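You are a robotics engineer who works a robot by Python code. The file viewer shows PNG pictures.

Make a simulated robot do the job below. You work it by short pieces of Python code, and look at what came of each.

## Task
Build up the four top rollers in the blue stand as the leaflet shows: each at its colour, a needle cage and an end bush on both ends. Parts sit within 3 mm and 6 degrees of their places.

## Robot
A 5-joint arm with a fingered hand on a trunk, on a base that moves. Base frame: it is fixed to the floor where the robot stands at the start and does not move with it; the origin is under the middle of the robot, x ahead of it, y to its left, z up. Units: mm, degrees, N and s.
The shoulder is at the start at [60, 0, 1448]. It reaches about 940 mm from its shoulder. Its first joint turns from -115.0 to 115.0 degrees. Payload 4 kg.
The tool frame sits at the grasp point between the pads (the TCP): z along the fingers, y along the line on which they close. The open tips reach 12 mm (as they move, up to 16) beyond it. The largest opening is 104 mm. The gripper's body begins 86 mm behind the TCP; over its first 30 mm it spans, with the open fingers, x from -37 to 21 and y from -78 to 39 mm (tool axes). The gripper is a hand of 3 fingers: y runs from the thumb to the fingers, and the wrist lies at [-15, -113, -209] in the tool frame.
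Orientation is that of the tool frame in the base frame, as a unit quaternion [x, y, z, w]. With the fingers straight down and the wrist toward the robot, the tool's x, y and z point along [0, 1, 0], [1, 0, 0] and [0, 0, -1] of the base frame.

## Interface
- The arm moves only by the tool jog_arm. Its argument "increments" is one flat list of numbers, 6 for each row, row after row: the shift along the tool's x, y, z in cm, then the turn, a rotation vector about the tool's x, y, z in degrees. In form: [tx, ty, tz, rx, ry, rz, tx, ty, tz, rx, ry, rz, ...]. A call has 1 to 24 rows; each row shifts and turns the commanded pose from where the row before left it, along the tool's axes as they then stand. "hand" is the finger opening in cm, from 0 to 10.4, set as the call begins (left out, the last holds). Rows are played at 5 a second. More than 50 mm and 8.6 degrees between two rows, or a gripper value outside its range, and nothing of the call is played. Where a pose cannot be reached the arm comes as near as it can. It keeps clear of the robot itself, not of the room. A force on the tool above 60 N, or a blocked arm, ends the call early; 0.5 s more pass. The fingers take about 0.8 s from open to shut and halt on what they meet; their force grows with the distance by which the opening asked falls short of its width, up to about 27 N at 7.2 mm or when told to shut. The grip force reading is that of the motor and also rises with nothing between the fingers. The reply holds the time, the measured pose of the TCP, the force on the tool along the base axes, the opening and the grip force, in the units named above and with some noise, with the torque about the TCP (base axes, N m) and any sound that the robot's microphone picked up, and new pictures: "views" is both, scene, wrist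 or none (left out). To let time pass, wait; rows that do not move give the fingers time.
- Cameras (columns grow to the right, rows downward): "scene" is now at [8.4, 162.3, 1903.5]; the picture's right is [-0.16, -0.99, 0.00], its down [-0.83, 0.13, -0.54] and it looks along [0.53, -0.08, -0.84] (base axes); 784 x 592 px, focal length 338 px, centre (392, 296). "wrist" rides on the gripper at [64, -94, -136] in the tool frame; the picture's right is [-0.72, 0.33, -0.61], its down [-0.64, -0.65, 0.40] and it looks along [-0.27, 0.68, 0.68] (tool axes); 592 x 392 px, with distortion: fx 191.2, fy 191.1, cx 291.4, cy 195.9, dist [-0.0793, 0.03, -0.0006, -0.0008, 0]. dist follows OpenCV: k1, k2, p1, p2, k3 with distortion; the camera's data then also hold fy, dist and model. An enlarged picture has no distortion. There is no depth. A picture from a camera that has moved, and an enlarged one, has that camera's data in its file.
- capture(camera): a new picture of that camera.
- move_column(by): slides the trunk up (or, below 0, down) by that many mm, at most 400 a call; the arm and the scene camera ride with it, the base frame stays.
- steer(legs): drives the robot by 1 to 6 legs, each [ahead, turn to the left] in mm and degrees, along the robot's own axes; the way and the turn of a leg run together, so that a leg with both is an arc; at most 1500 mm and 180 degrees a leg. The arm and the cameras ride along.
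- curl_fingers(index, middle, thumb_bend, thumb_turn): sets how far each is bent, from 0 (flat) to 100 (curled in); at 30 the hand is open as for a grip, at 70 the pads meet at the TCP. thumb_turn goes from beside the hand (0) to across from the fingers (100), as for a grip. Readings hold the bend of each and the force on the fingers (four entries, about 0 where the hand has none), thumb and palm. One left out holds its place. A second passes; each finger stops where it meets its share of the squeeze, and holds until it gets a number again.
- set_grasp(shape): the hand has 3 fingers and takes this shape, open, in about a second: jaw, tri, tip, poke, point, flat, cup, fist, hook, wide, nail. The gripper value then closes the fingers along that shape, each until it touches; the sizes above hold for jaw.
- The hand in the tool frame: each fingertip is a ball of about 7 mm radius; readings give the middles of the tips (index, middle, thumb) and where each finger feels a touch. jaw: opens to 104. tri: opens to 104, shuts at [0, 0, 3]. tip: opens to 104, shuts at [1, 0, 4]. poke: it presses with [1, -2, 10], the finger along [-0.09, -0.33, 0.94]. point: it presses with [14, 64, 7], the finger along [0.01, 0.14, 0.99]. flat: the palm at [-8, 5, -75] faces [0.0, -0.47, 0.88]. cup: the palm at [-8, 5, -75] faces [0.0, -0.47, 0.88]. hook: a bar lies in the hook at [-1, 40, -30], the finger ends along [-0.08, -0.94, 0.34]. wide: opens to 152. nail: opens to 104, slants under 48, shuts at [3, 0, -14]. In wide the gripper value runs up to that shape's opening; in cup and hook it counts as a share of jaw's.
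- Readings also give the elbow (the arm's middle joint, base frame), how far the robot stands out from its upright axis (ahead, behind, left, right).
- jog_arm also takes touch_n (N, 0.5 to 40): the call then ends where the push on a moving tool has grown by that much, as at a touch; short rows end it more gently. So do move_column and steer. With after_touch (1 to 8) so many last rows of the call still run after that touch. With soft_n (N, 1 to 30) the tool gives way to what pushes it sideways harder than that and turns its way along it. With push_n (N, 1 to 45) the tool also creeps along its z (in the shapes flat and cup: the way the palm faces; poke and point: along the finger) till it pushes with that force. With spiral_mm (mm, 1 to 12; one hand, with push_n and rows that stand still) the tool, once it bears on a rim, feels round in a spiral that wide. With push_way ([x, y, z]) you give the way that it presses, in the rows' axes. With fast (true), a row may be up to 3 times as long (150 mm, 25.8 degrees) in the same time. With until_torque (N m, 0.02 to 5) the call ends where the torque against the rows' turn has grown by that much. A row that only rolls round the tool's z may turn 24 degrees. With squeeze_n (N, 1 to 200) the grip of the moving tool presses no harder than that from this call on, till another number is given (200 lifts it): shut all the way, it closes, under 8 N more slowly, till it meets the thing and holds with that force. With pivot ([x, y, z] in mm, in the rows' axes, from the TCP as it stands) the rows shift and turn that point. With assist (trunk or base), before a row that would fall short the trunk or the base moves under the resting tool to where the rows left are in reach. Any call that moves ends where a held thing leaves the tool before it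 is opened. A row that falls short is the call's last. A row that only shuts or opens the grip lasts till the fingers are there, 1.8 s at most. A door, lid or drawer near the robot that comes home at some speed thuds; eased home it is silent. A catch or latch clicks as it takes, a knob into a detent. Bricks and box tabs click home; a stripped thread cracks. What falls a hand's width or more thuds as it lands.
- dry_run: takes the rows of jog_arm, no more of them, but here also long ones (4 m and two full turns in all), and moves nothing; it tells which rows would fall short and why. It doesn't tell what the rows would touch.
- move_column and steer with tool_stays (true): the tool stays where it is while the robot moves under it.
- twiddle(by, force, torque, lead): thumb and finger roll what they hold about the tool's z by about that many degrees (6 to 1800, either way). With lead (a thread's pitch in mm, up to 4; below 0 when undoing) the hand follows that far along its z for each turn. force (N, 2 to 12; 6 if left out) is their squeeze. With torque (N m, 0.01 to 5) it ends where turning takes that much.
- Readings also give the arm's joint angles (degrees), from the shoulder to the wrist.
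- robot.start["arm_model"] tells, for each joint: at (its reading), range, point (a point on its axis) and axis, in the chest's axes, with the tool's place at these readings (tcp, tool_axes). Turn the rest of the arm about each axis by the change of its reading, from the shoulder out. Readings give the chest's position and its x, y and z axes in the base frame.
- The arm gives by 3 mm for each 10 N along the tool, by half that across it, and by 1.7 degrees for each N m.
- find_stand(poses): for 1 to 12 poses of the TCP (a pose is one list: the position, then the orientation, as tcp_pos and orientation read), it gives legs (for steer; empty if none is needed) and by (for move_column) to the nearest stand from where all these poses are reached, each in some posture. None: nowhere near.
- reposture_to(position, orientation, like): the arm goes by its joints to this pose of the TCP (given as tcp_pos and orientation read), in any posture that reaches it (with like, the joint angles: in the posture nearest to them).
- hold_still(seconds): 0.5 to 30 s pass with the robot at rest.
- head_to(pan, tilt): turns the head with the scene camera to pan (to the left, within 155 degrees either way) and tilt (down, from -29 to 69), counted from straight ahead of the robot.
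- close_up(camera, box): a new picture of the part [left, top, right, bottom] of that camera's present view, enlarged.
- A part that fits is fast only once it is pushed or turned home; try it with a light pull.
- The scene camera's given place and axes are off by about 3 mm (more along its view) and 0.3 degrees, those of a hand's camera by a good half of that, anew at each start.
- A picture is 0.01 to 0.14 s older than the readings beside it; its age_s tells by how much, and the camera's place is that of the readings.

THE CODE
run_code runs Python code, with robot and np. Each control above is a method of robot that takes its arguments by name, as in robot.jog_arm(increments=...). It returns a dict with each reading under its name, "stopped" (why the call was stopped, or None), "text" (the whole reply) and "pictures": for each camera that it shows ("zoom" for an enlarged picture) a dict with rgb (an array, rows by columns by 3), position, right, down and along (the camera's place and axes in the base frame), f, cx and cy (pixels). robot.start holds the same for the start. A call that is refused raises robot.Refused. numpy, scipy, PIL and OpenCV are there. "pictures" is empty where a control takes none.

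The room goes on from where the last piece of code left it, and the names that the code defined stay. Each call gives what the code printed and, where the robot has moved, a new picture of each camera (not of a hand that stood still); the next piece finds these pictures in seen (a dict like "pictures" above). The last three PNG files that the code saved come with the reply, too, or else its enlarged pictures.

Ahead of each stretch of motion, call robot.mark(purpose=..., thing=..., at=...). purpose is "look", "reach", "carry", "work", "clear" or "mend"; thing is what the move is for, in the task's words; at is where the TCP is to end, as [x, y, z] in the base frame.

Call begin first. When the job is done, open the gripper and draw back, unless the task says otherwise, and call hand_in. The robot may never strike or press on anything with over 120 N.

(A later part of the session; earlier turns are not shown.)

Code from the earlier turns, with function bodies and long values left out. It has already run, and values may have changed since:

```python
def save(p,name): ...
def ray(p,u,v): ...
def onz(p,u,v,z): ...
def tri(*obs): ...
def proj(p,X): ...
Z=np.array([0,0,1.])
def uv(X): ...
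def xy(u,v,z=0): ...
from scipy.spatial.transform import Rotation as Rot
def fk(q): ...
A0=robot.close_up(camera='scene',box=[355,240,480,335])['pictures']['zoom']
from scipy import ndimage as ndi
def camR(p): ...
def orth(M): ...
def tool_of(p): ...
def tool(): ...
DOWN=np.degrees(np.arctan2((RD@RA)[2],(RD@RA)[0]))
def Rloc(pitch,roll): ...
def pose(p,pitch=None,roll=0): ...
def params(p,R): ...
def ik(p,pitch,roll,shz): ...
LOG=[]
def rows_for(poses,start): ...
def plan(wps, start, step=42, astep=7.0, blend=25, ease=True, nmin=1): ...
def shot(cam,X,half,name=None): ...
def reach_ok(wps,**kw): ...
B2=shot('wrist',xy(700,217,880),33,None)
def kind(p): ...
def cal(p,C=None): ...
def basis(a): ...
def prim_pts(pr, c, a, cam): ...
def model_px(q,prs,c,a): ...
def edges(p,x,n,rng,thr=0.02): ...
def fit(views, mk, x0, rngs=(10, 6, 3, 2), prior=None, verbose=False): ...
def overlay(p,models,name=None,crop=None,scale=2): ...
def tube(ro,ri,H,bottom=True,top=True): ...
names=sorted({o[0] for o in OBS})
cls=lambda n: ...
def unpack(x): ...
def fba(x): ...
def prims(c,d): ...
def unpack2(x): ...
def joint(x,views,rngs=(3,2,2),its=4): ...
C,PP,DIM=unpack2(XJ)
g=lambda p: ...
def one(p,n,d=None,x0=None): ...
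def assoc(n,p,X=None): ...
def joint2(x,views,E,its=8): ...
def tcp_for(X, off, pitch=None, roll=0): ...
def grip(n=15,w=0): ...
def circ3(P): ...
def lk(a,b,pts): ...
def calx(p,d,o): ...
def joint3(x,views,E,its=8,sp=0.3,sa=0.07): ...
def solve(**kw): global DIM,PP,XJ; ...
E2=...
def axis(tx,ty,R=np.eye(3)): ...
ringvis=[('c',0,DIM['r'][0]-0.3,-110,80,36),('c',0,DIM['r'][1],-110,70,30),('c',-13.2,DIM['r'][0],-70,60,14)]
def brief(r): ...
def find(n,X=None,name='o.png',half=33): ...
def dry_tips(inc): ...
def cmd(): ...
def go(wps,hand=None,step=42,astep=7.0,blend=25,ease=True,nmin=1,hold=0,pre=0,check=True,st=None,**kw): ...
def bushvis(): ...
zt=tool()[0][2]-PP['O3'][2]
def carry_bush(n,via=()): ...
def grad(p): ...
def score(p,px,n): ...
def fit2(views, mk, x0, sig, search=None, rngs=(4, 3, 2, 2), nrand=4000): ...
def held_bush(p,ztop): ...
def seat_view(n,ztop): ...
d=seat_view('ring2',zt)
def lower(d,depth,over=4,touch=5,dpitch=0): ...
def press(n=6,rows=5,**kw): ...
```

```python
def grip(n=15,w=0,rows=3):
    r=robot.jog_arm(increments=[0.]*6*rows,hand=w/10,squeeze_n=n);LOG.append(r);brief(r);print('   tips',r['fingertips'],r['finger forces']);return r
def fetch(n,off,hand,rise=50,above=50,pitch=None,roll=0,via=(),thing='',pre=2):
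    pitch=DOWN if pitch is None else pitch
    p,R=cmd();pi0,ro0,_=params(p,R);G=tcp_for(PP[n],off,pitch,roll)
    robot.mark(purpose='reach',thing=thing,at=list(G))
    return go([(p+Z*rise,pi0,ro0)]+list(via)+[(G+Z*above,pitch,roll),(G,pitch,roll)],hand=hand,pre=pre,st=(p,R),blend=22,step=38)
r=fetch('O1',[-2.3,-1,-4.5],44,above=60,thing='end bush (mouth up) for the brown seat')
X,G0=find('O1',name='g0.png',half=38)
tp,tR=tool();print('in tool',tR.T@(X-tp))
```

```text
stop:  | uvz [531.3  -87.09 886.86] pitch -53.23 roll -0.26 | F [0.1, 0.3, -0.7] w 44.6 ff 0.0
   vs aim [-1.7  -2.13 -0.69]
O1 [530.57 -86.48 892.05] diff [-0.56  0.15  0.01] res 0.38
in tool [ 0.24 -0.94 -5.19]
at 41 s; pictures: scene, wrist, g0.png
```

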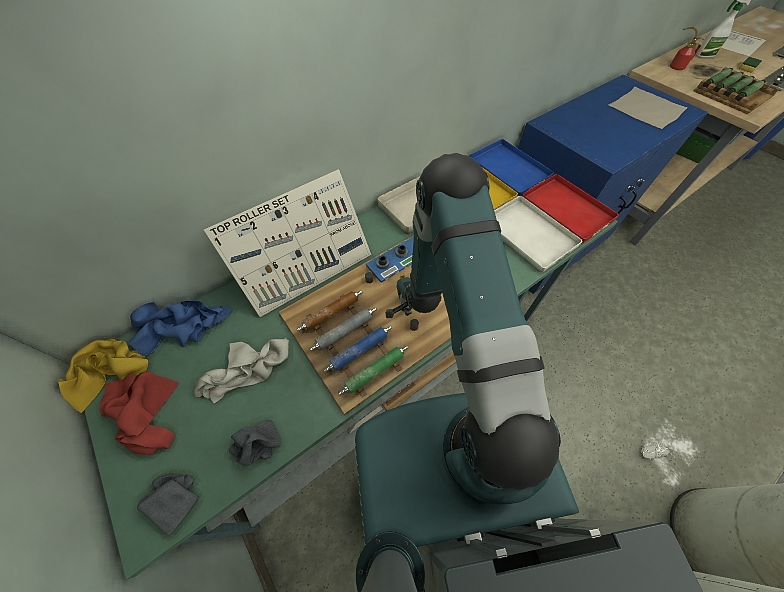

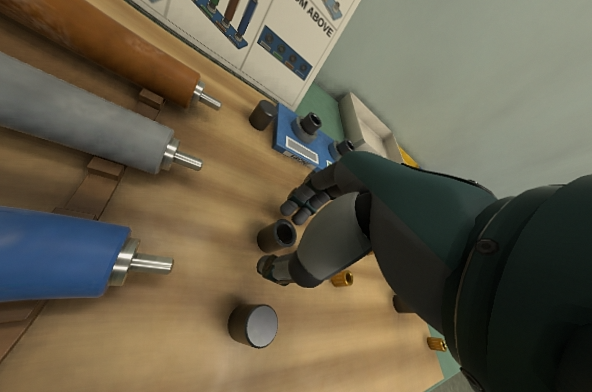

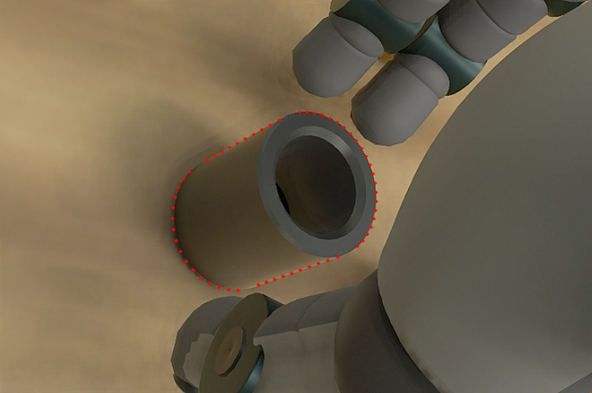

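```python
def grip_at(X,off,n=15,rows=5):
    tp,tR=tool();e=tR.T@(X-tp)-np.asarray(off);st=cmd();pi0,ro0,_=params(*st);T=st[0]+tR@e
    inc=rows_for([(T,pose(T,pi0,ro0))],st)+[0.]*6*rows
    r=robot.jog_arm(increments=inc,hand=0,squeeze_n=n);LOG.append(r);brief(r);print('   tips',r['fingertips'],r['finger forces']);return r
r=grip_at(X,[-2.3,-1,-4.8]);zt=tool()[0][2]-PP['O1'][2]
if min(r['finger forces'][0]+r['finger forces'][1],r['finger forces'][4])>5:
    d=carry_bush('ring3')
```

```text
stop:  | uvz [534.7  -82.86 886.44] pitch -53.19 roll 0.19 | F [0.5, 0.2, 0.4] w 21.5 ff 15.4
   > mean force: [0.06, 0.02, 0.11]
   > touch: [[3.1, 12.3, 2.9], [-9.2, 13.3, 3.0], [-0.5, -10.5, 3.1]]
   tips [[6.1, 14.5, 2.7], [-11.1, 18.6, 3.4], [0.2, -15.5, 2.7]] [4.7, 3.8, 0.0, 0.0, 8.2, 0.1]
stop:  | uvz [ 704.78 -284.58  932.03] pitch -53.07 roll -0.22 | F [0.2, -1.2, -0.5] w 17.8 ff 15.1
   > touch: [[3.3, 9.5, 3.2], [-10.9, 12.7, 4.2], [-1.1, -10.9, 2.7]]
   vs aim [-2.04  2.23 -4.3 ]
ring3 [ 705.72 -287.62  886.38] inl 0.94 [ 0.56 -0.1   0.05]
bush top in tool [-5.23 -0.54 -5.35] tilt uv [-1.48 -0.79] inl 0.68 [0.39 0.21 0.5  0.25 0.41]
to go [  3.48   0.63 -21.42]
at 45 s; pictures: scene, wrist, o.png
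```

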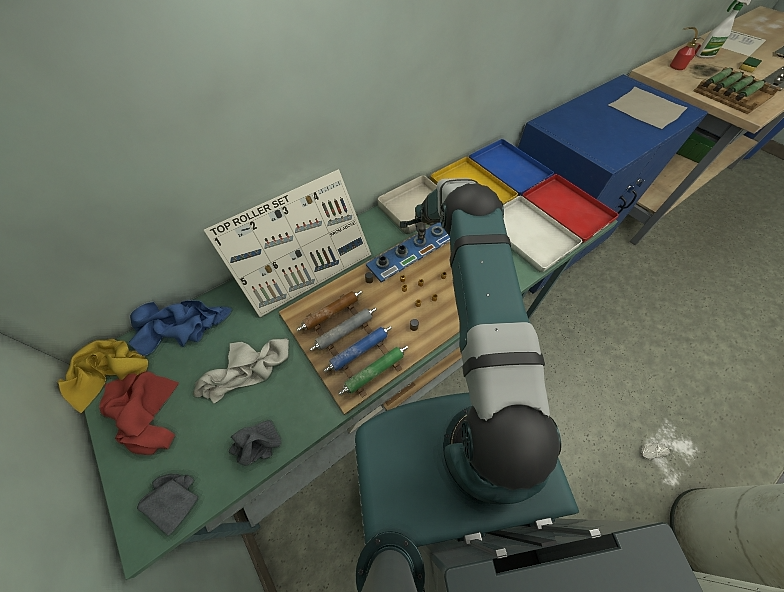

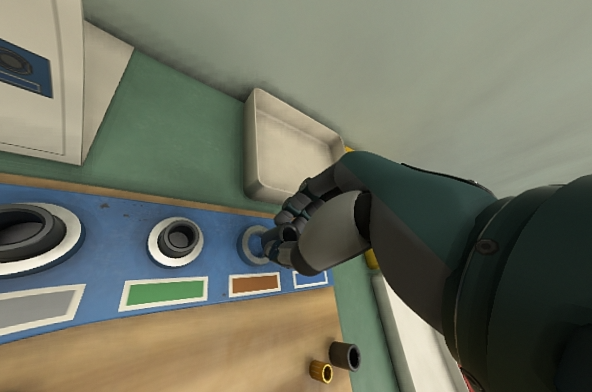

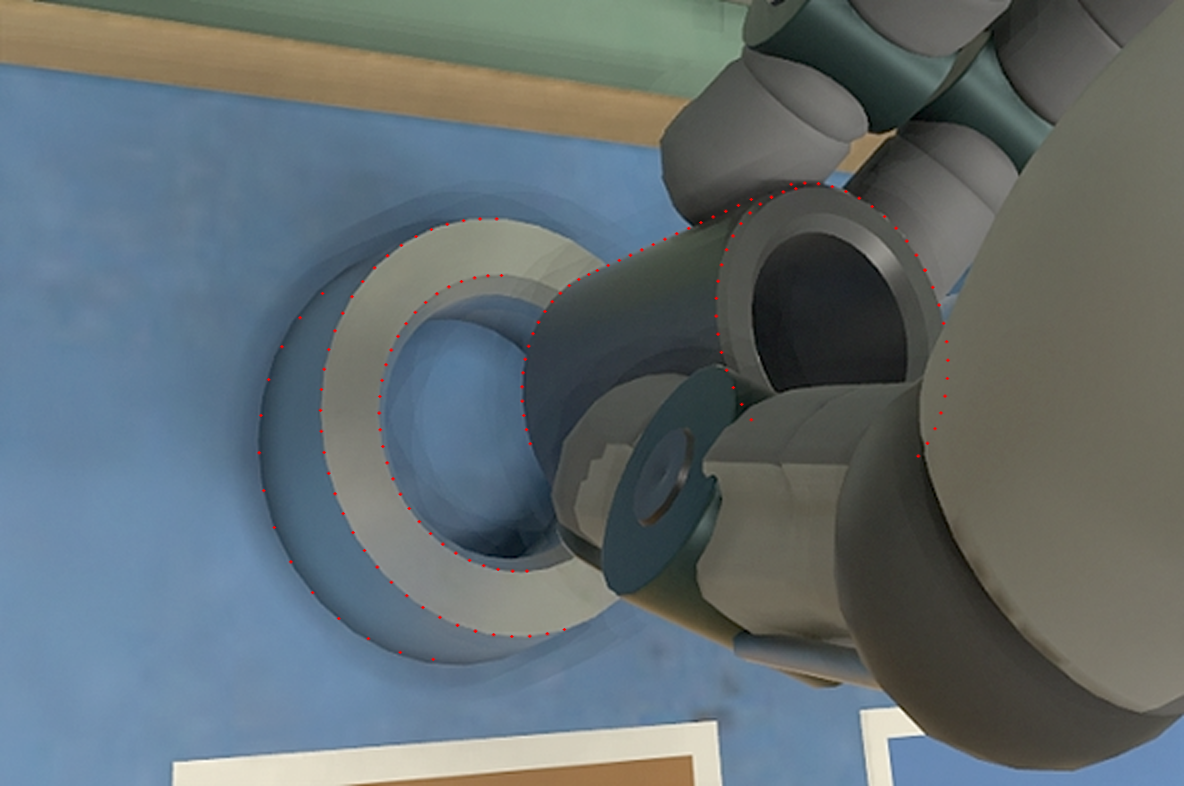

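```python
print(uv(tool()[0]),uv(cmd()[0]))
sunk=lower(d,12.5,over=3,touch=7)
F0=shot('wrist',PP['ring3']+Z*5,40,'f0.png')
```

```text
[ 704.78 -284.58  932.03] [ 707.16 -287.02  935.87]
stop: stopped in row 9: the force on the tool changed by as much as was aske | uvz [ 708.02 -284.03  899.08] pitch -52.91 roll 0.01 | F [-0.1, 0.1, 2.5] w 18.8 ff 14.7
   > touch: [[3.4, 9.7, 2.6], [-9.1, 12.8, 3.1], [-2.3, -12.2, 3.5]]
   vs aim [-0.23 -0.07  3.97]
sunk 11.5 of 12.5
at 48 s; pictures: scene, wrist, f0.png
```

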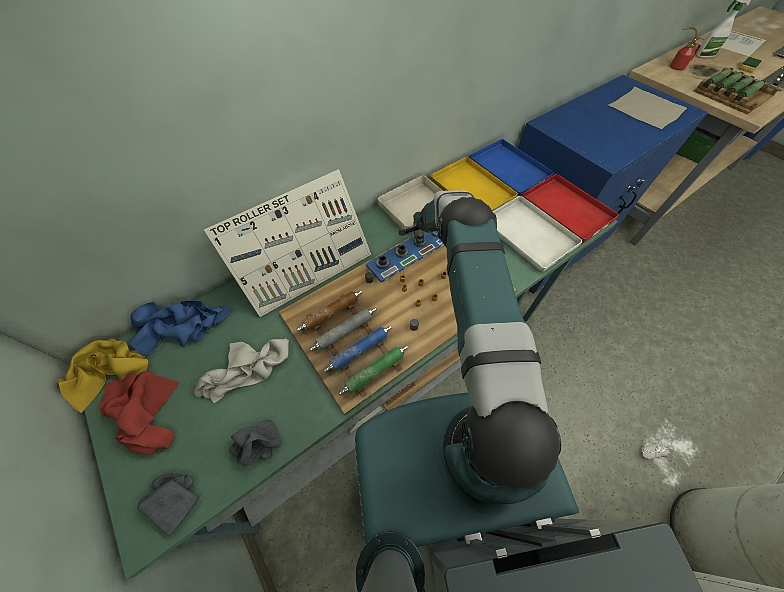

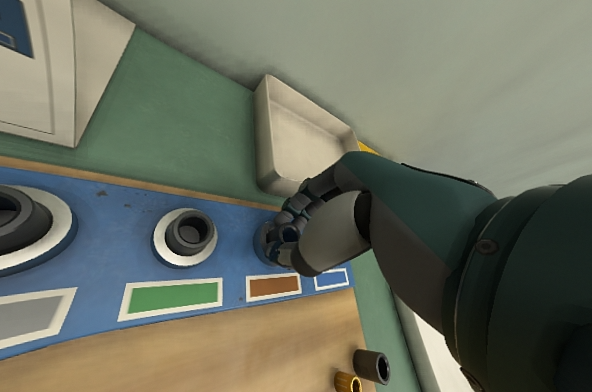

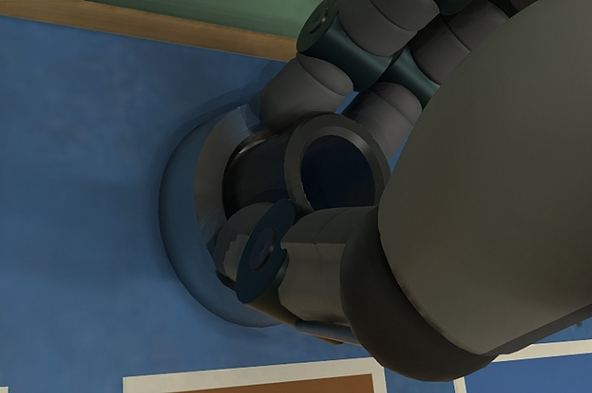

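```python
def plan(wps,start,step=42,astep=7.0,blend=25,ease=True,nmin=1):
    p0,R0=start;pi0,ro0,_=params(p0,R0)
    Q=np.array([np.r_[p0,pi0,ro0]]+[np.r_[a,b,c] for a,b,c in wps])
    def seg(a,b):
        ang=np.degrees(Rot.from_matrix(pose(a[:3],a[3],a[4]).T@pose(b[:3],b[3],b[4])).magnitude())
        return max(np.linalg.norm(b[:3]-a[:3]),ang*step/astep,1e-6)
    L=np.array([seg(Q[i],Q[i+1]) for i in range(len(Q)-1)])
    D=[Q[0]]
    for i in range(1,len(Q)-1):
        a=Q[i]+(Q[i-1]-Q[i])*min(0.5,blend/L[i-1]);b=Q[i]+(Q[i+1]-Q[i])*min(0.5,blend/L[i])
        D+=list(np.linspace(D[-1],a,12)[1:])
        for t in np.linspace(0,1,10)[1:]: D.append((1-t)**2*a+2*t*(1-t)*Q[i]+t*t*b)
    D+=list(np.linspace(D[-1],Q[-1],14)[1:]);D=np.array(D)
    S=np.r_[0,np.cumsum([seg(D[i],D[i+1]) for i in range(len(D)-1)])]
    for n in range(nmin,90):
        wgt=np.ones(n)
        if ease:
            for k,c in enumerate((0.3,0.65)):
                if n>k: wgt[k]=min(wgt[k],c)
            for k,c in enumerate((0.07,0.2,0.4,0.7)):
                if n>k: wgt[-1-k]=min(wgt[-1-k],c)
        if S[-1]/wgt.sum()<=step: break
    ss=np.cumsum(wgt)/wgt.sum()*S[-1]
    X=np.array([np.interp(ss,S,D[:,j]) for j in range(5)]).T
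    return [(x[:3],pose(x[:3],x[3],x[4])) for x in X]
r=fetch('O2',[-2.3,-1,-4.8],42,above=60,thing='end bush (mouth up) for the blue seat')
X,G0=find('O2',name='g0.png',half=38)
tp,tR=tool();print('in tool',tR.T@(X-tp))
```

```text
stop:  | uvz [ 575.53 -400.46  887.84] pitch -53.08 roll 0.16 | F [-0.7, 0.0, 0.8] w 42.8 ff 0.1
   vs aim [0.68 0.14 0.6 ]
O2 [ 572.43 -401.4   891.38] diff [-0.05  0.02 -0.66] res 0.17
in tool [-2.91 -1.4  -3.54]
at 52 s; pictures: scene, wrist, g0.png
```

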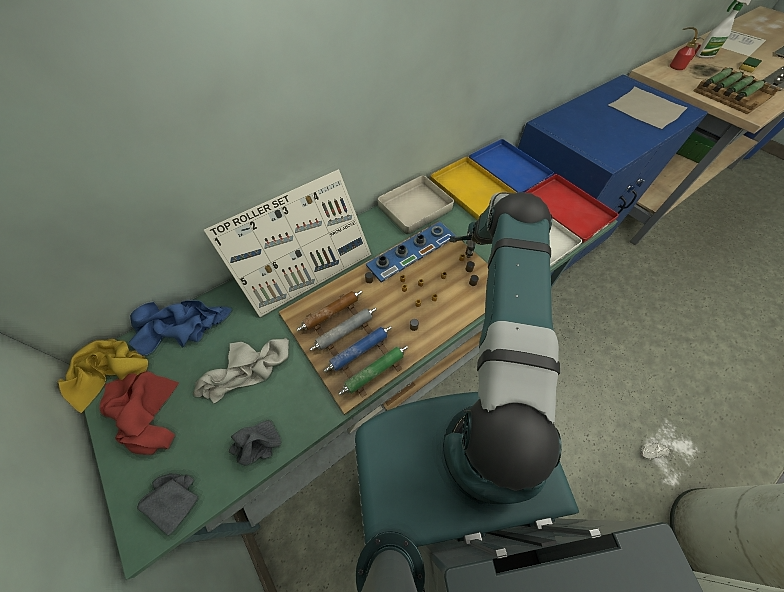

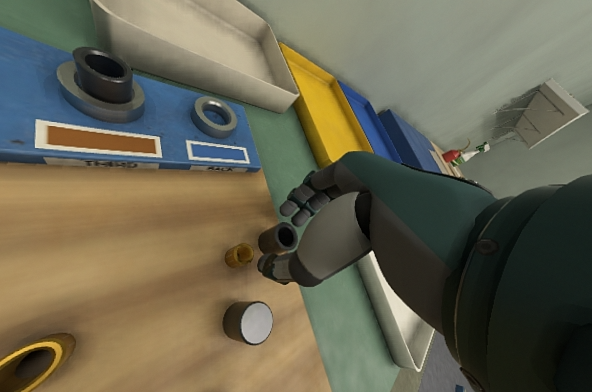

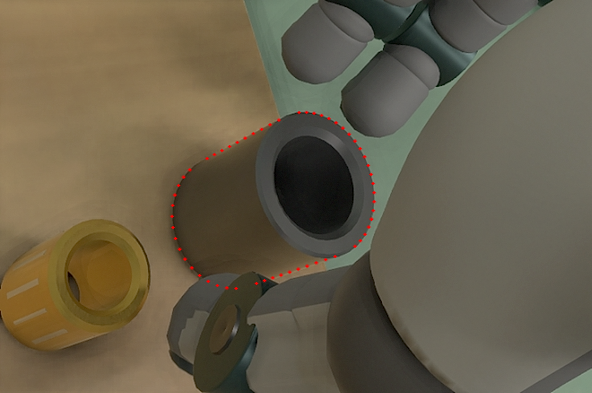

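```python
K7=shot('wrist',PP['k7']-Z*9,33,'k7.png')
r=grip(15);zt=tool()[0][2]-PP['O2'][2]
def carry_bush(n,via=()):
    p,R=cmd();Hh=tcp_for(PP[n]+Z*26,[-3,-1.5,29.6+zt])
    robot.mark(purpose='carry',thing='end bush into its seat',at=list(Hh-Z*38))
    back=(p-Hh)*[1,1,0];back/=np.linalg.norm(back)
    r=go([(p+Z*65,DOWN,0)]+[(v,DOWN,0) for v in via]+[(Hh+Z*12+back*20,DOWN,0),(Hh,DOWN,0)],st=(p,R))
    return seat_view(n,zt)
if min(r['finger forces'][0]+r['finger forces'][1],r['finger forces'][4])>5:
    d=carry_bush('ring4')
```

```text
stop:  | uvz [ 575.59 -400.4   887.65] pitch -53.07 roll 0.17 | F [-0.4, 0.1, -0.5] w 21.6 ff 10.3
   > mean force: [0.12, 0.11, 0.15]
   > touch: [[2.8, 10.4, 3.7], [-7.9, 10.9, 3.0], [-0.8, -13.4, 1.5]]
   tips [[7.0, 14.8, 4.0], [-11.7, 16.2, 3.1], [0.0, -19.8, 2.1]] [4.4, 1.5, 0.0, 0.1, 6.1, 0.0]
stop:  | uvz [ 709.64 -365.59  937.29] pitch -52.88 roll 0.31 | F [0.1, 0.2, -0.1] w 17.8 ff 14.8
   > touch: [[4.8, 8.8, 4.2], [-7.6, 11.1, 2.7], [0.0, -12.3, 3.0]]
   vs aim [ 1.48  0.47 -0.26]
ring4 [ 706.57 -367.57  887.07] inl 0.91 [ 1.45 -0.09  0.73]
bush top in tool [-2.78 -2.69 -4.74] tilt uv [-1.59  0.12] inl 0.86 [0.29 0.2  0.39 0.24 0.37]
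to go [ -0.04  -1.42 -25.36]
at 56 s; pictures: scene, wrist, k7.png, o.png
```

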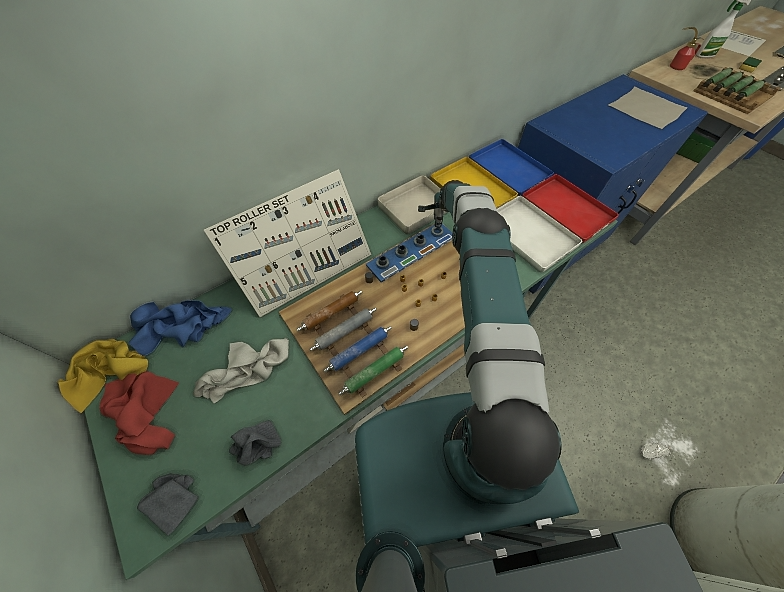

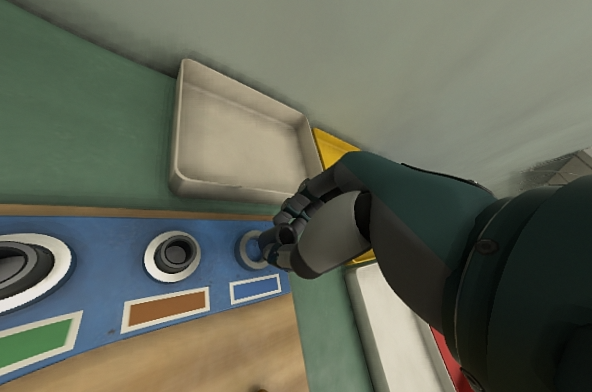

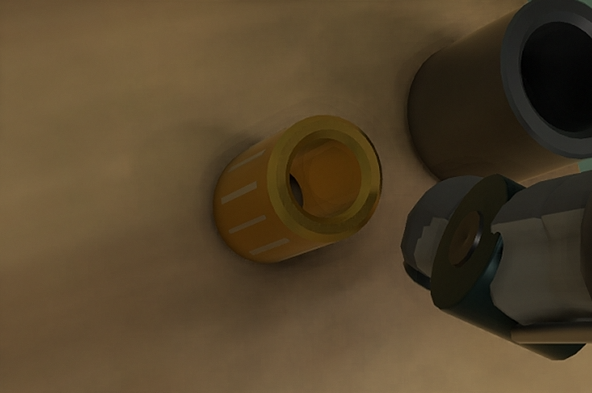

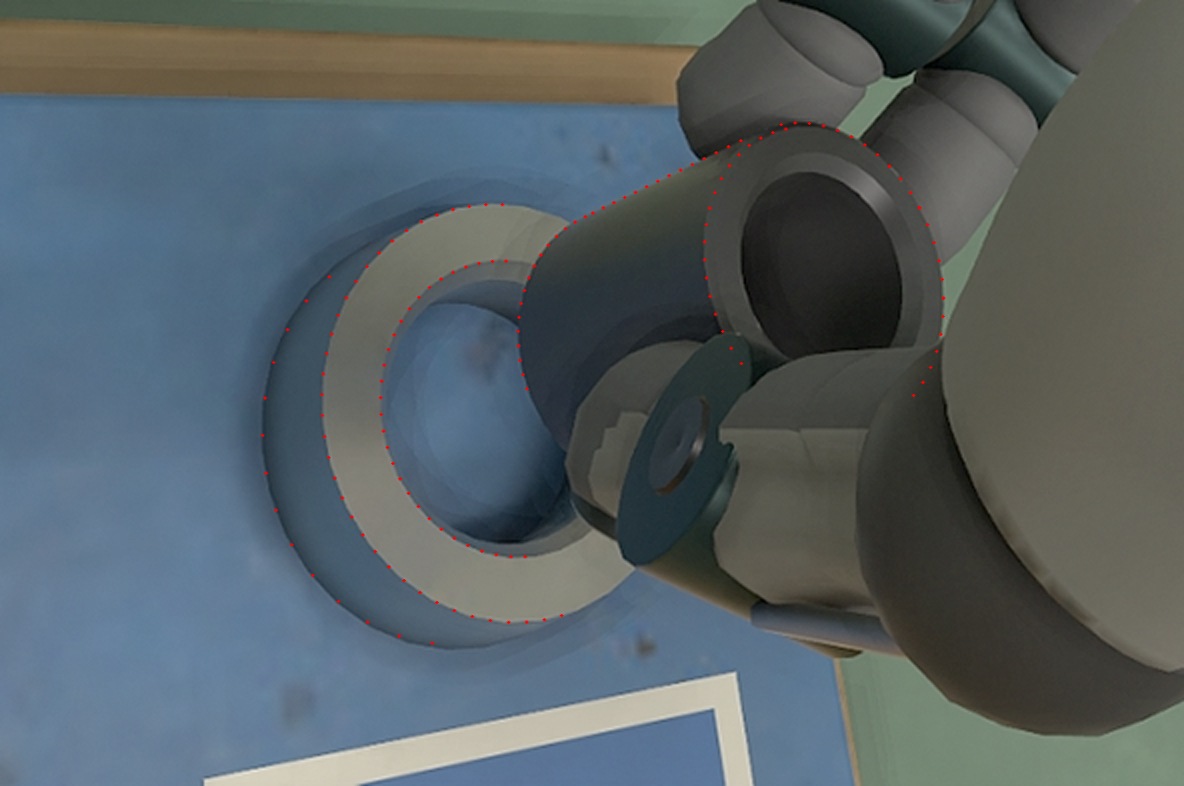

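```python
sunk=lower(d+xy(-0.4,0,0),12.5,over=3,touch=7)
F0=shot('wrist',PP['ring4']+Z*5,40,'f0.png')
def cage_pr(ro=8.4,H=20,rt=7.3,ri=5.9,c=1.1): return [('c',-c,ro,100,260,22),('l',-2.5,-H+2.5,ro,1,10),('l',-2.5,-H+2.5,ro,-1,10),('c',-H+c,ro,-75,75,18),('c',0,rt,0,350,30),('c',0,ri,0,350,30)]
x,e,sd=fit2([K7],lambda x:(cage_pr(*x[2:]),np.r_[x[:2],861.9+x[3]],Z),np.r_[PP['k7'][:2],8.4,20,7.3,5.9,1.1],[2,2,1,2,1,1,0.5],search=[2,2,0.3,1,0.3,0.3,0]);print(uv(np.r_[x[:2],0]),x[2:],e,sd)
overlay(K7,[(cage_pr(*x[2:]),np.r_[x[:2],861.9+x[3]],Z)],'o.png',crop=350,scale=3);
```

```text
stop:  | uvz [ 709.86 -365.62  899.37] pitch -52.85 roll 0.17 | F [-2.2, 1.4, 4.5] w 18.4 ff 15.2
   > touch: [[4.9, 9.6, 3.9], [-7.6, 9.2, 1.4], [0.5, -13.8, 2.3]]
   vs aim [0.66 1.39 2.94]
sunk 12.6 of 12.5
[ 568.14 -362.23    0.  ] [ 8.46 21.08  7.56  6.26  0.93] 0.9 [0.07 0.07 0.05 0.22 0.04 0.04 0.16]
at 58 s; pictures: scene, wrist, f0.png, o.png
```

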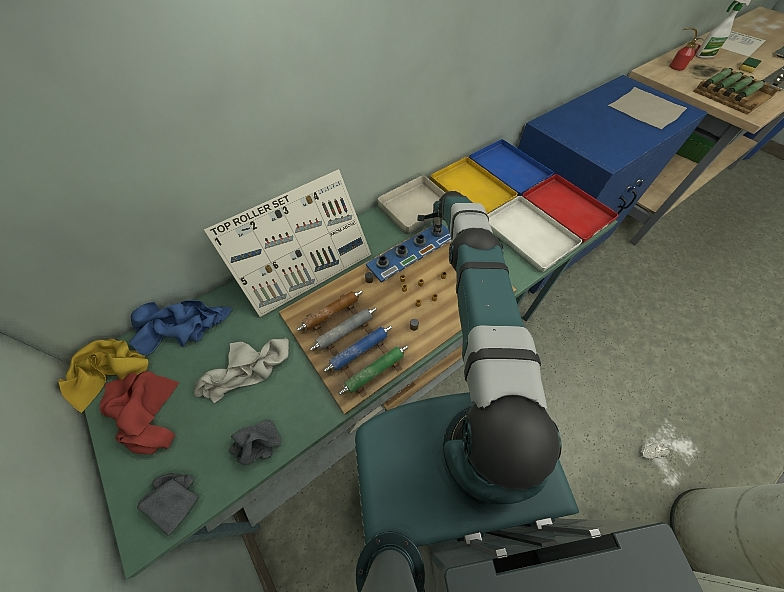

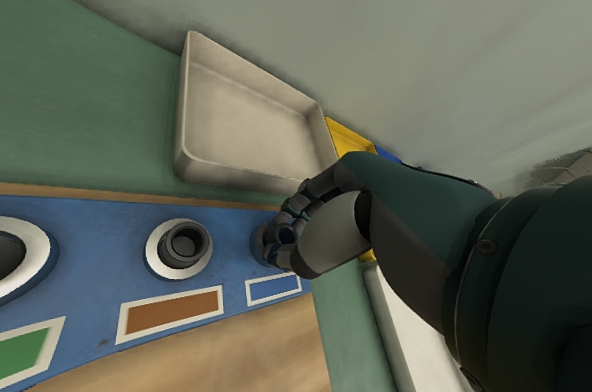

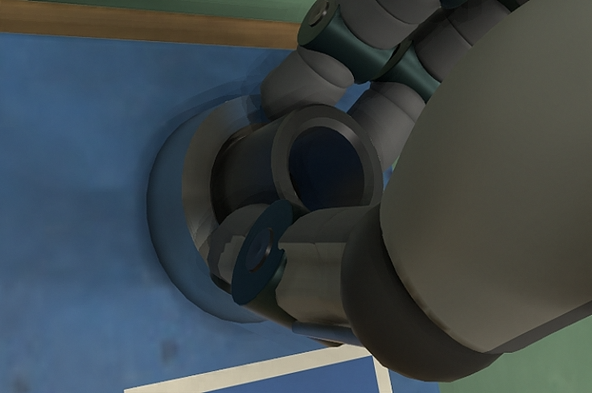

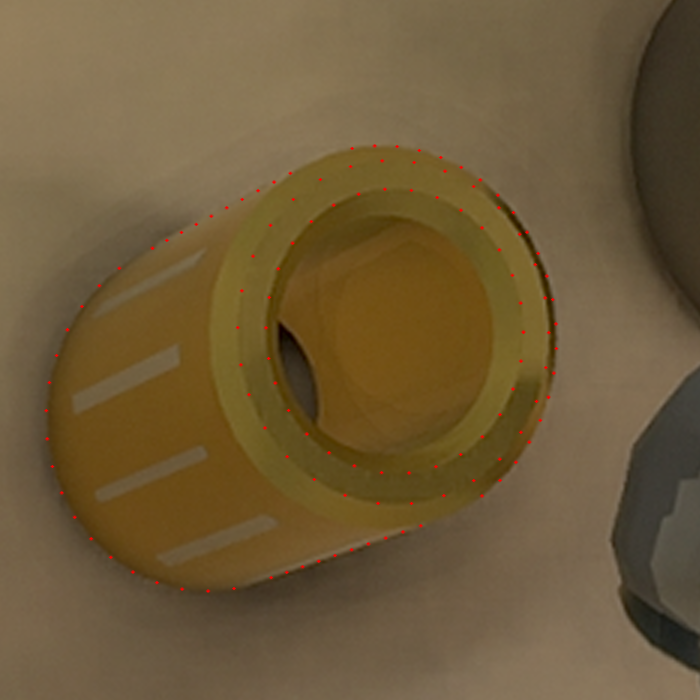

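```python
CG=cage_pr(8.46,21.0,7.56,6.26,0.93)
for n in names:
    if n[0]=='k':
        o=np.array(A0['position']);PP[n]=PP[n]+Z*(883.2-PP[n][2])+(o-PP[n])*[1,1,0]/(o[2]-PP[n][2])*0.6
def findc(n,name='g0.png'):
    X=PP[n];p=shot('wrist',X-Z*8,36)
    x,e,sd=fit2([p],lambda x:(CG,x,Z),X,[3,3,0.6],search=[4,4,0]);tp,tR=tool_of(p)
    print(n,uv(x),'diff',uv(x-X),'inl %.2f'%e,'in tool',tR.T@(x-tp));overlay(p,[(CG,x,Z)],name,scale=1);return x,p
for n,p in [('k1',E2),('k2',E2),('k3',E2)]:
    x,e,sd=fit2([p],lambda x:(CG,x,Z),PP[n],[3,3,0.6],search=[4,4,0]);print(n,uv(x),uv(x-PP[n]),e)
r=fetch('k7',[-2.5,0.5,-2.0],37,above=55,thing='needle cage for the blue seat')
X,G0=findc('k7')
```

```text
k1 [ 620.06 -146.07  883.44] [0.97 0.68 0.24] 0.8916666666666667
k2 [ 586.89 -127.2   883.56] [1.49 0.33 0.36] 0.85
k3 [ 571.4  -182.92  883.4 ] [0.5  0.69 0.2 ] 0.6166666666666667
stop:  | uvz [ 569.76 -359.47  881.92] pitch -53.20 roll -0.25 | F [0.5, 0.6, 1.3] w 36.4 ff 0.0
   vs aim [0.57 0.03 0.72]
k7 [ 568.83 -361.95  883.13] diff [ 1.08 -0.34 -0.07] inl 0.81 in tool [-2.4   1.1  -1.21]
at 63 s; pictures: scene, wrist, g0.png
```

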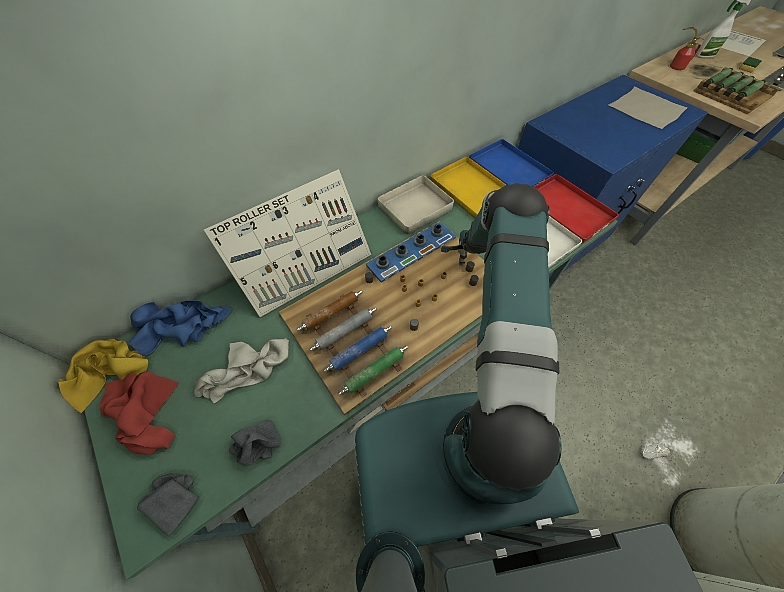

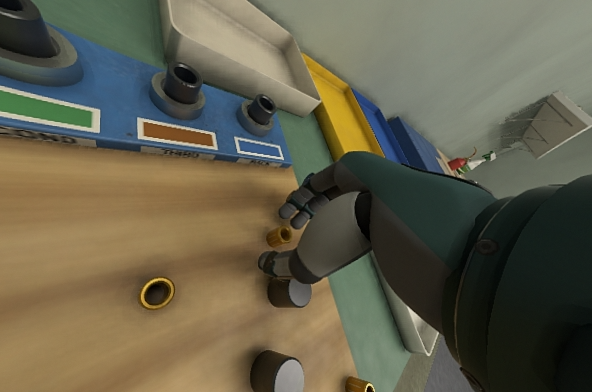

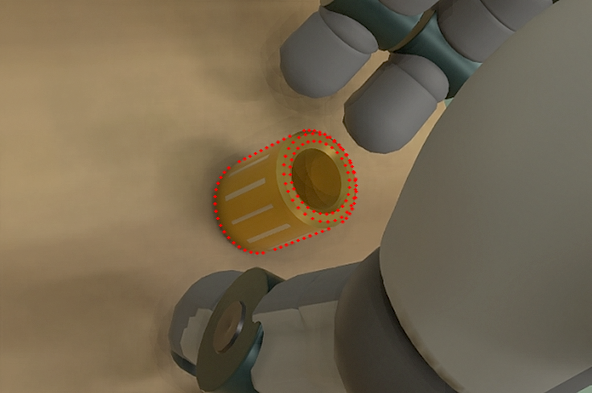

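```python
for n in names:
    if n[0]=='k': PP[n]=PP[n]+xy(0.8,0.3,0)
r=grip(8,rows=4)
G1=shot('wrist',X-Z*8,33,'g1.png')
```

```text
stop:  | uvz [ 569.72 -359.43  881.78] pitch -53.23 roll -0.25 | F [0.1, -0.3, -0.2] w 9.8 ff 5.6
   > mean force: [0.07, 0.09, 0.19]
   > touch: [[3.9, 7.1, 3.8], [-7.8, 5.9, 3.8], [0.4, -8.4, 3.1]]
   tips [[5.5, 10.7, 3.9], [-11.0, 10.2, 4.4], [0.3, -13.7, 2.9]] [3.2, 1.9, 0.0, 0.1, 4.8, 0.0]
at 65 s; pictures: scene, wrist, g1.png
```

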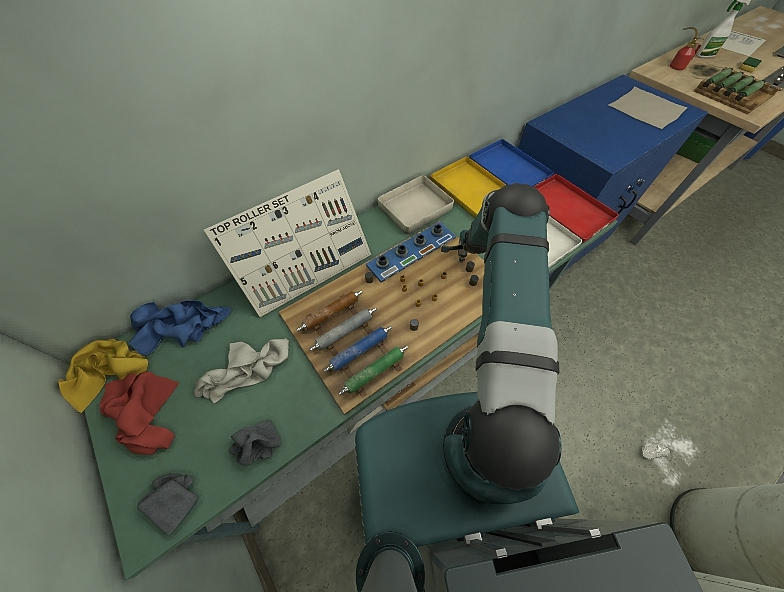

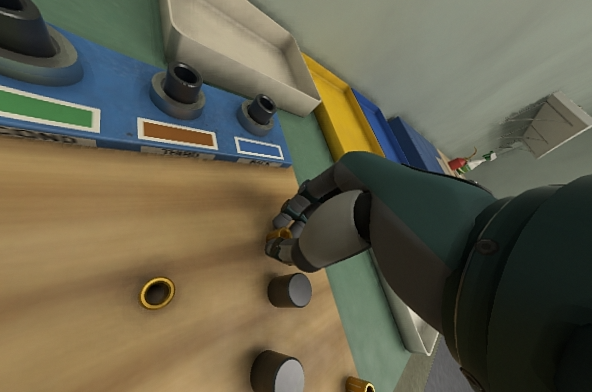

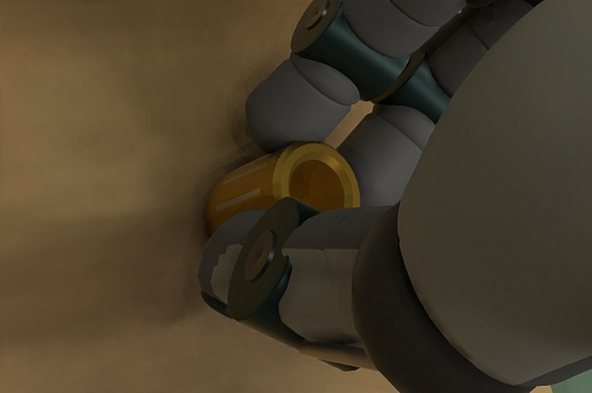

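```python
CGV=[('c',-0.93,8.46,-200,-95,16),('c',-0.93,8.46,-90,-20,8),('c',0,7.56,-200,-20,20),('c',0,6.26,-200,-20,20),('l',-2.5,-18.5,8.46,-1,14),('c',-20.07,8.46,-85,-15,14)]
BTV=[('c',0,12.3,-130,110,30),('c',0,9.9,-130,110,26),('l',-2,-14,12.82,-1,8),('l',-2,-14,12.82,1,6)]
def held_cage(p,ztop):
    tp,tR=tool_of(p);X0=tp+tR@np.array([-2.5,-0.5,ztop])
    x,e,sd=fit2([p],lambda x:(CGV,x[:3],axis(x[3],x[4])),np.r_[X0,0,0],[3,3,0.7,4,4],search=[4,4,0.7,7,7],nrand=20000)
    a=axis(x[3],x[4]);print('cage top in tool',tR.T@(x[:3]-tp),'tilt uv',uv(a)[:2]*57.3,'inl %.2f'%e,sd);return x[:3],a
def bush_view(n,ztop):
    X=PP[n]+Z*17.8;E0=shot('wrist',X+Z*15,33)
    x,e,sd=fit2([E0],lambda x:(BTV,x,Z),X,[3,3,0.7],search=[3,3,0]);print(n,'bush',uv(x),'inl %.2f'%e,uv(x-X))
    c,a=held_cage(E0,ztop);overlay(E0,[(BTV,x,Z),(CGV,c,a)],'o.png',scale=2)
    d=x-(c-21*a);print('to go',uv(d));return d
def carry_cage(n):
    p,R=cmd();Hh=tcp_for(PP[n]+Z*(17.8+33),[-2.5,-0.5,21+zt])
    robot.mark(purpose='carry',thing='needle cage into the bush',at=list(Hh-Z*41))
    back=(p-Hh)*[1,1,0];back/=np.linalg.norm(back)
    r=go([(p+Z*70,DOWN,0),(Hh+Z*8+back*20,DOWN,0),(Hh,DOWN,0)],st=(p,R))
    return bush_view(n,zt)
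zt=tool()[0][2]-883.2
c,a=held_cage(G1,zt)
d=carry_cage('ring4')
```

```text
cage top in tool [-2.78 -0.61 -1.4 ] tilt uv [-1.32 -0.05] inl 0.91 [0.33 0.29 0.51 0.3  0.56]
stop:  | uvz [ 708.35 -364.72  956.62] pitch -52.98 roll 0.40 | F [0.2, -0.7, 0.7] w 9.9 ff 8.4
   > touch: [[2.8, 6.6, 3.3], [-8.3, 7.8, 3.7], [-0.1, -7.6, 3.2]]
   vs aim [ 1.29  1.11 -0.1 ]
ring4 bush [ 706.34 -366.44  904.68] inl 0.73 [1.22 1.04 0.54]
cage top in tool [-2.6   0.24 -1.21] tilt uv [ 1.81 -0.4 ] inl 0.78 [0.37 0.25 0.51 0.27 0.57]
to go [  0.09   0.31 -32.16]
at 67 s; pictures: scene, wrist, o.png
```

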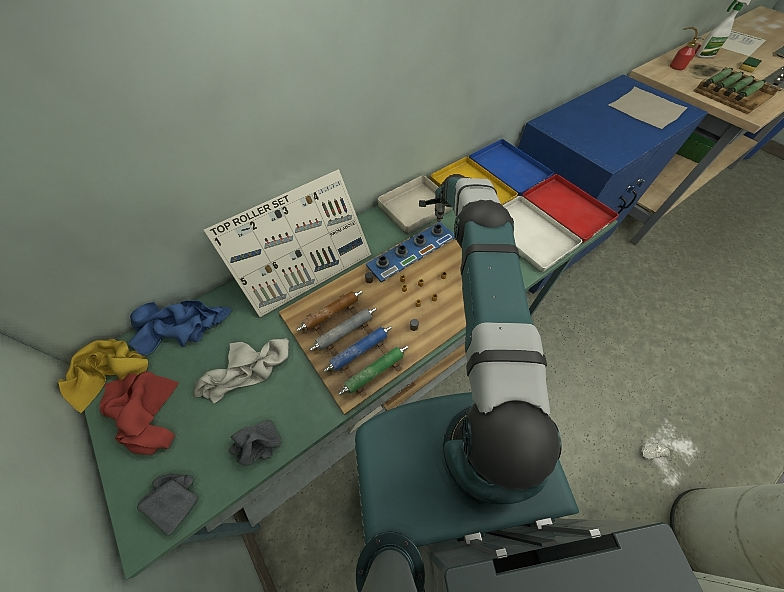

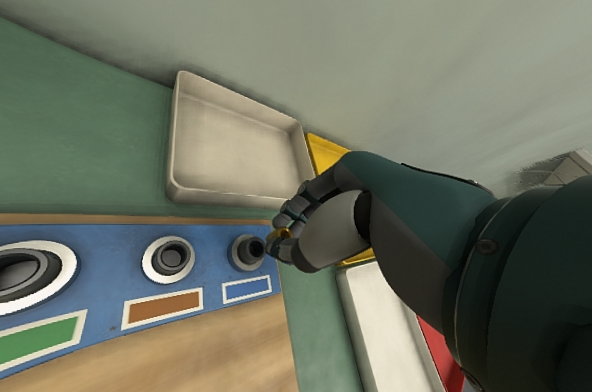

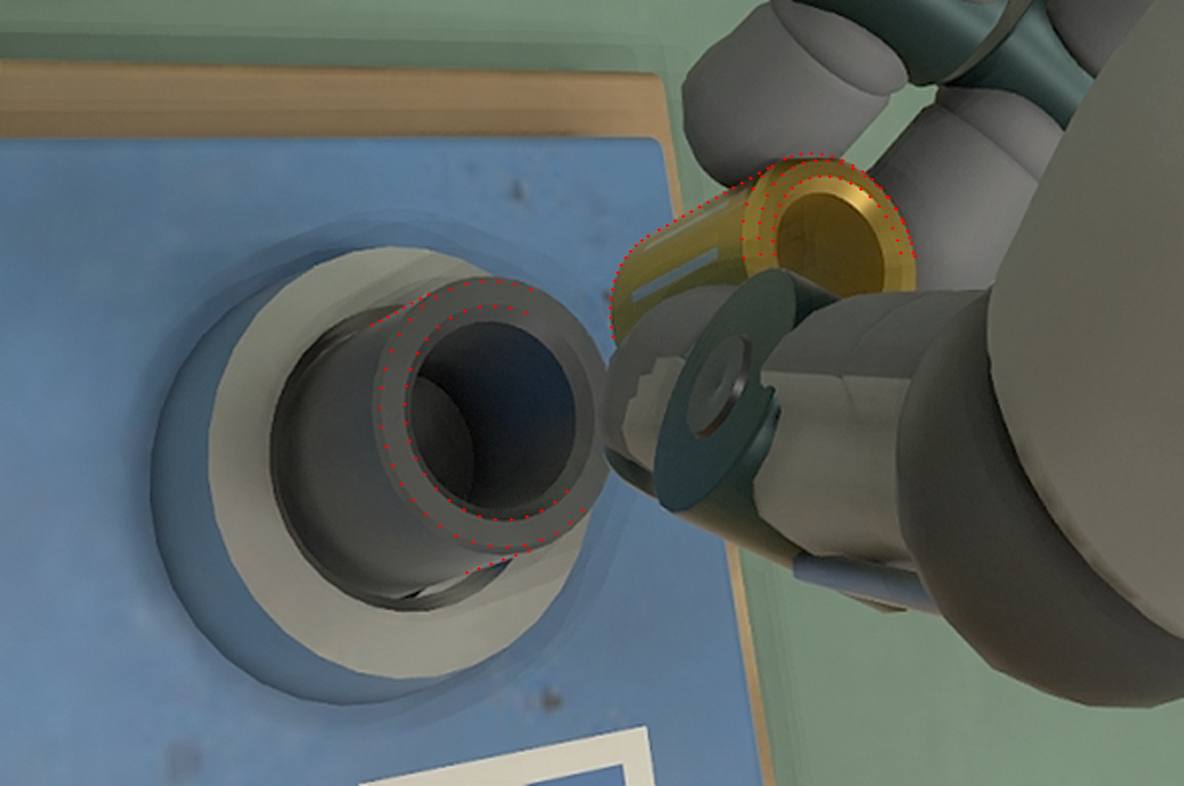

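```python
e=(tool()[0]-cmd()[0])*[1,1,0]
sunk=lower(d-0.5*e,8.5,over=0,touch=5)
F0=shot('wrist',PP['ring4']+Z*20,33,'f0.png')
```

```text
stop:  | uvz [ 706.81 -364.75  916.55] pitch -53.05 roll -0.03 | F [0.8, -0.6, -0.4] w 9.9 ff 8.4
   > touch: [[2.7, 6.8, 3.6], [-7.7, 6.7, 3.4], [0.0, -7.0, 3.4]]
   vs aim [-1.14  0.25  0.58]
sunk 7.9 of 8.5
at 69 s; pictures: scene, wrist, f0.png
```

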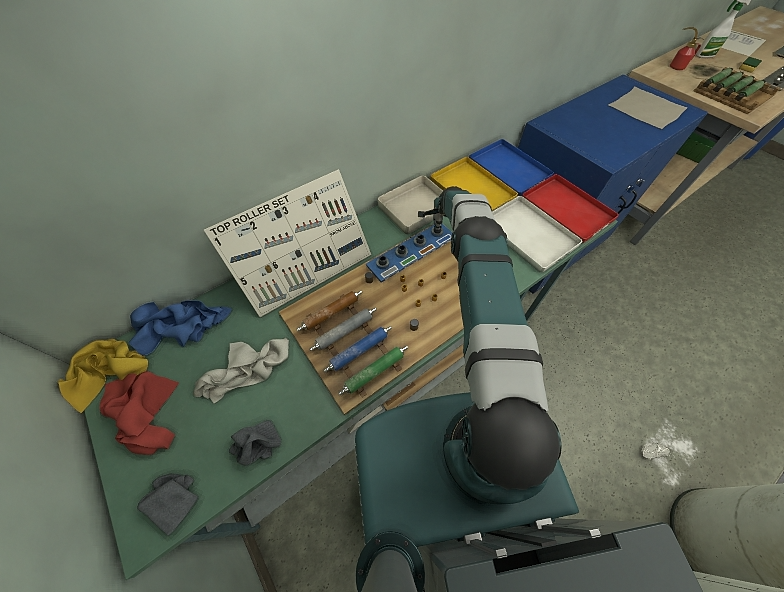

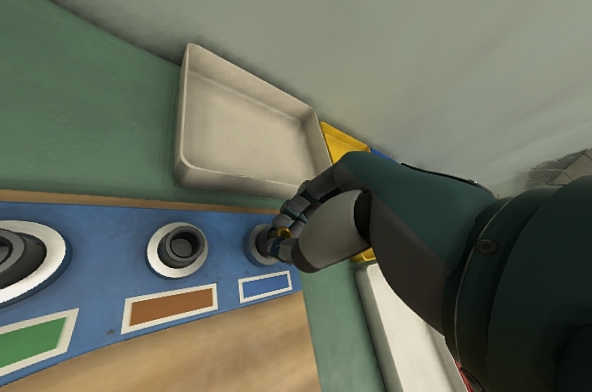

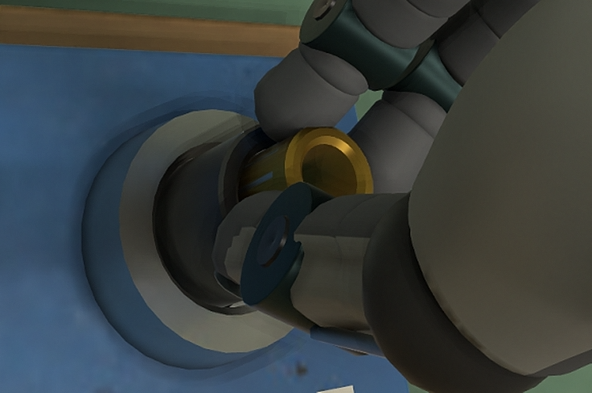

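```python
def release(w,thing):
    robot.mark(purpose='clear',thing=thing,at=list(tool()[0]))
    r=robot.jog_arm(increments=[0.]*6,hand=w/10);LOG.append(r);brief(r);return r
r=release(30,'needle cage')
F0=shot('wrist',PP['ring4']+Z*20,33,'f0.png')
```

```text
stop:  | uvz [ 706.7  -364.68  916.79] pitch -53.03 roll -0.03 | F [-0.1, 0.1, -0.5] w 29.1 ff 0.2
   > mean force: [0.07, -0.08, -0.06]
at 71 s; pictures: scene, wrist, f0.png
```

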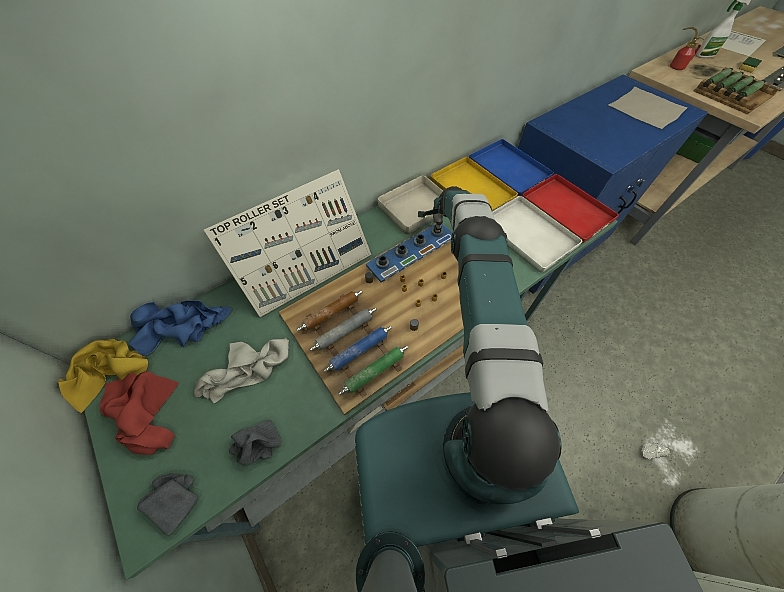

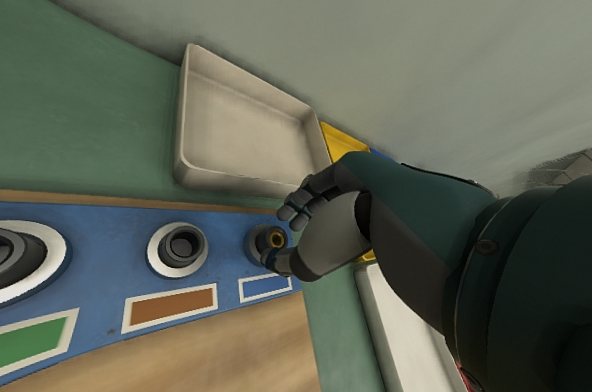

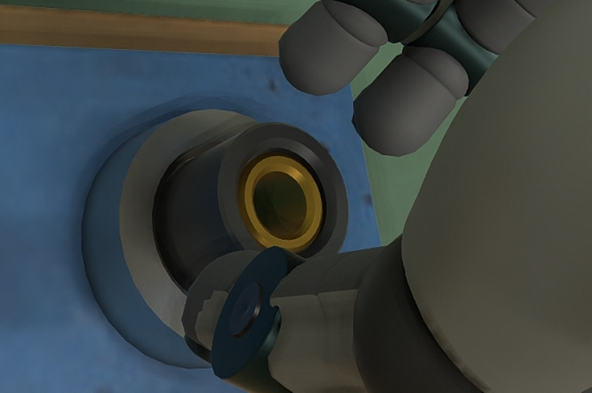

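```python
X=PP['ring4']+Z*17.8
xb,e,sd=fit2([F0],lambda x:([('c',0,12.3,-260,40,40),('c',0,9.9,-260,40,30)],x,Z),X,[3,3,0.5],search=[3,3,0]);print('bush',uv(xb),e)
x,e,sd=fit2([F0],lambda x:([('c',0,7.56,-260,60,40),('c',0,6.26,-260,60,30)],xb+Z*x[0],Z),[0],[3],search=[3]);print('cage top rel bush top',x,e)
xb,e,sd=fit2([B2],lambda x:([('c',0,12.3,0,350,40),('c',0,9.9,0,350,30)],x,Z),PP['O4'],[3,3,0.5],search=[3,3,0])
x,e,sd=fit2([B2],lambda x:([('c',-x[0],8.75,130,230,20)],xb,Z),[22],[5],search=[7]);print('bore depth',x,e)
r=fetch('k3',[-2.5,0,-2.0],30,rise=35,above=60,pre=0,thing='needle cage for the brown seat')
X,G0=findc('k3')
```

```text
bush [ 705.28 -367.64  904.49] 0.5857142857142857
cage top rel bush top [-1.35] 0.34285714285714286
bore depth [25.94] 0.6
stop:  | uvz [ 570.39 -182.69  880.94] pitch -53.33 roll -0.12 | F [-0.5, -0.2, -0.3] w 29.7 ff 0.0
   vs aim [-2.64 -1.5  -0.26]
k3 [ 569.38 -183.21  882.81] diff [-2.32  0.1  -0.39] inl 0.85 in tool [-0.98 -0.59 -1.86]
at 73 s; pictures: scene, wrist, g0.png
```

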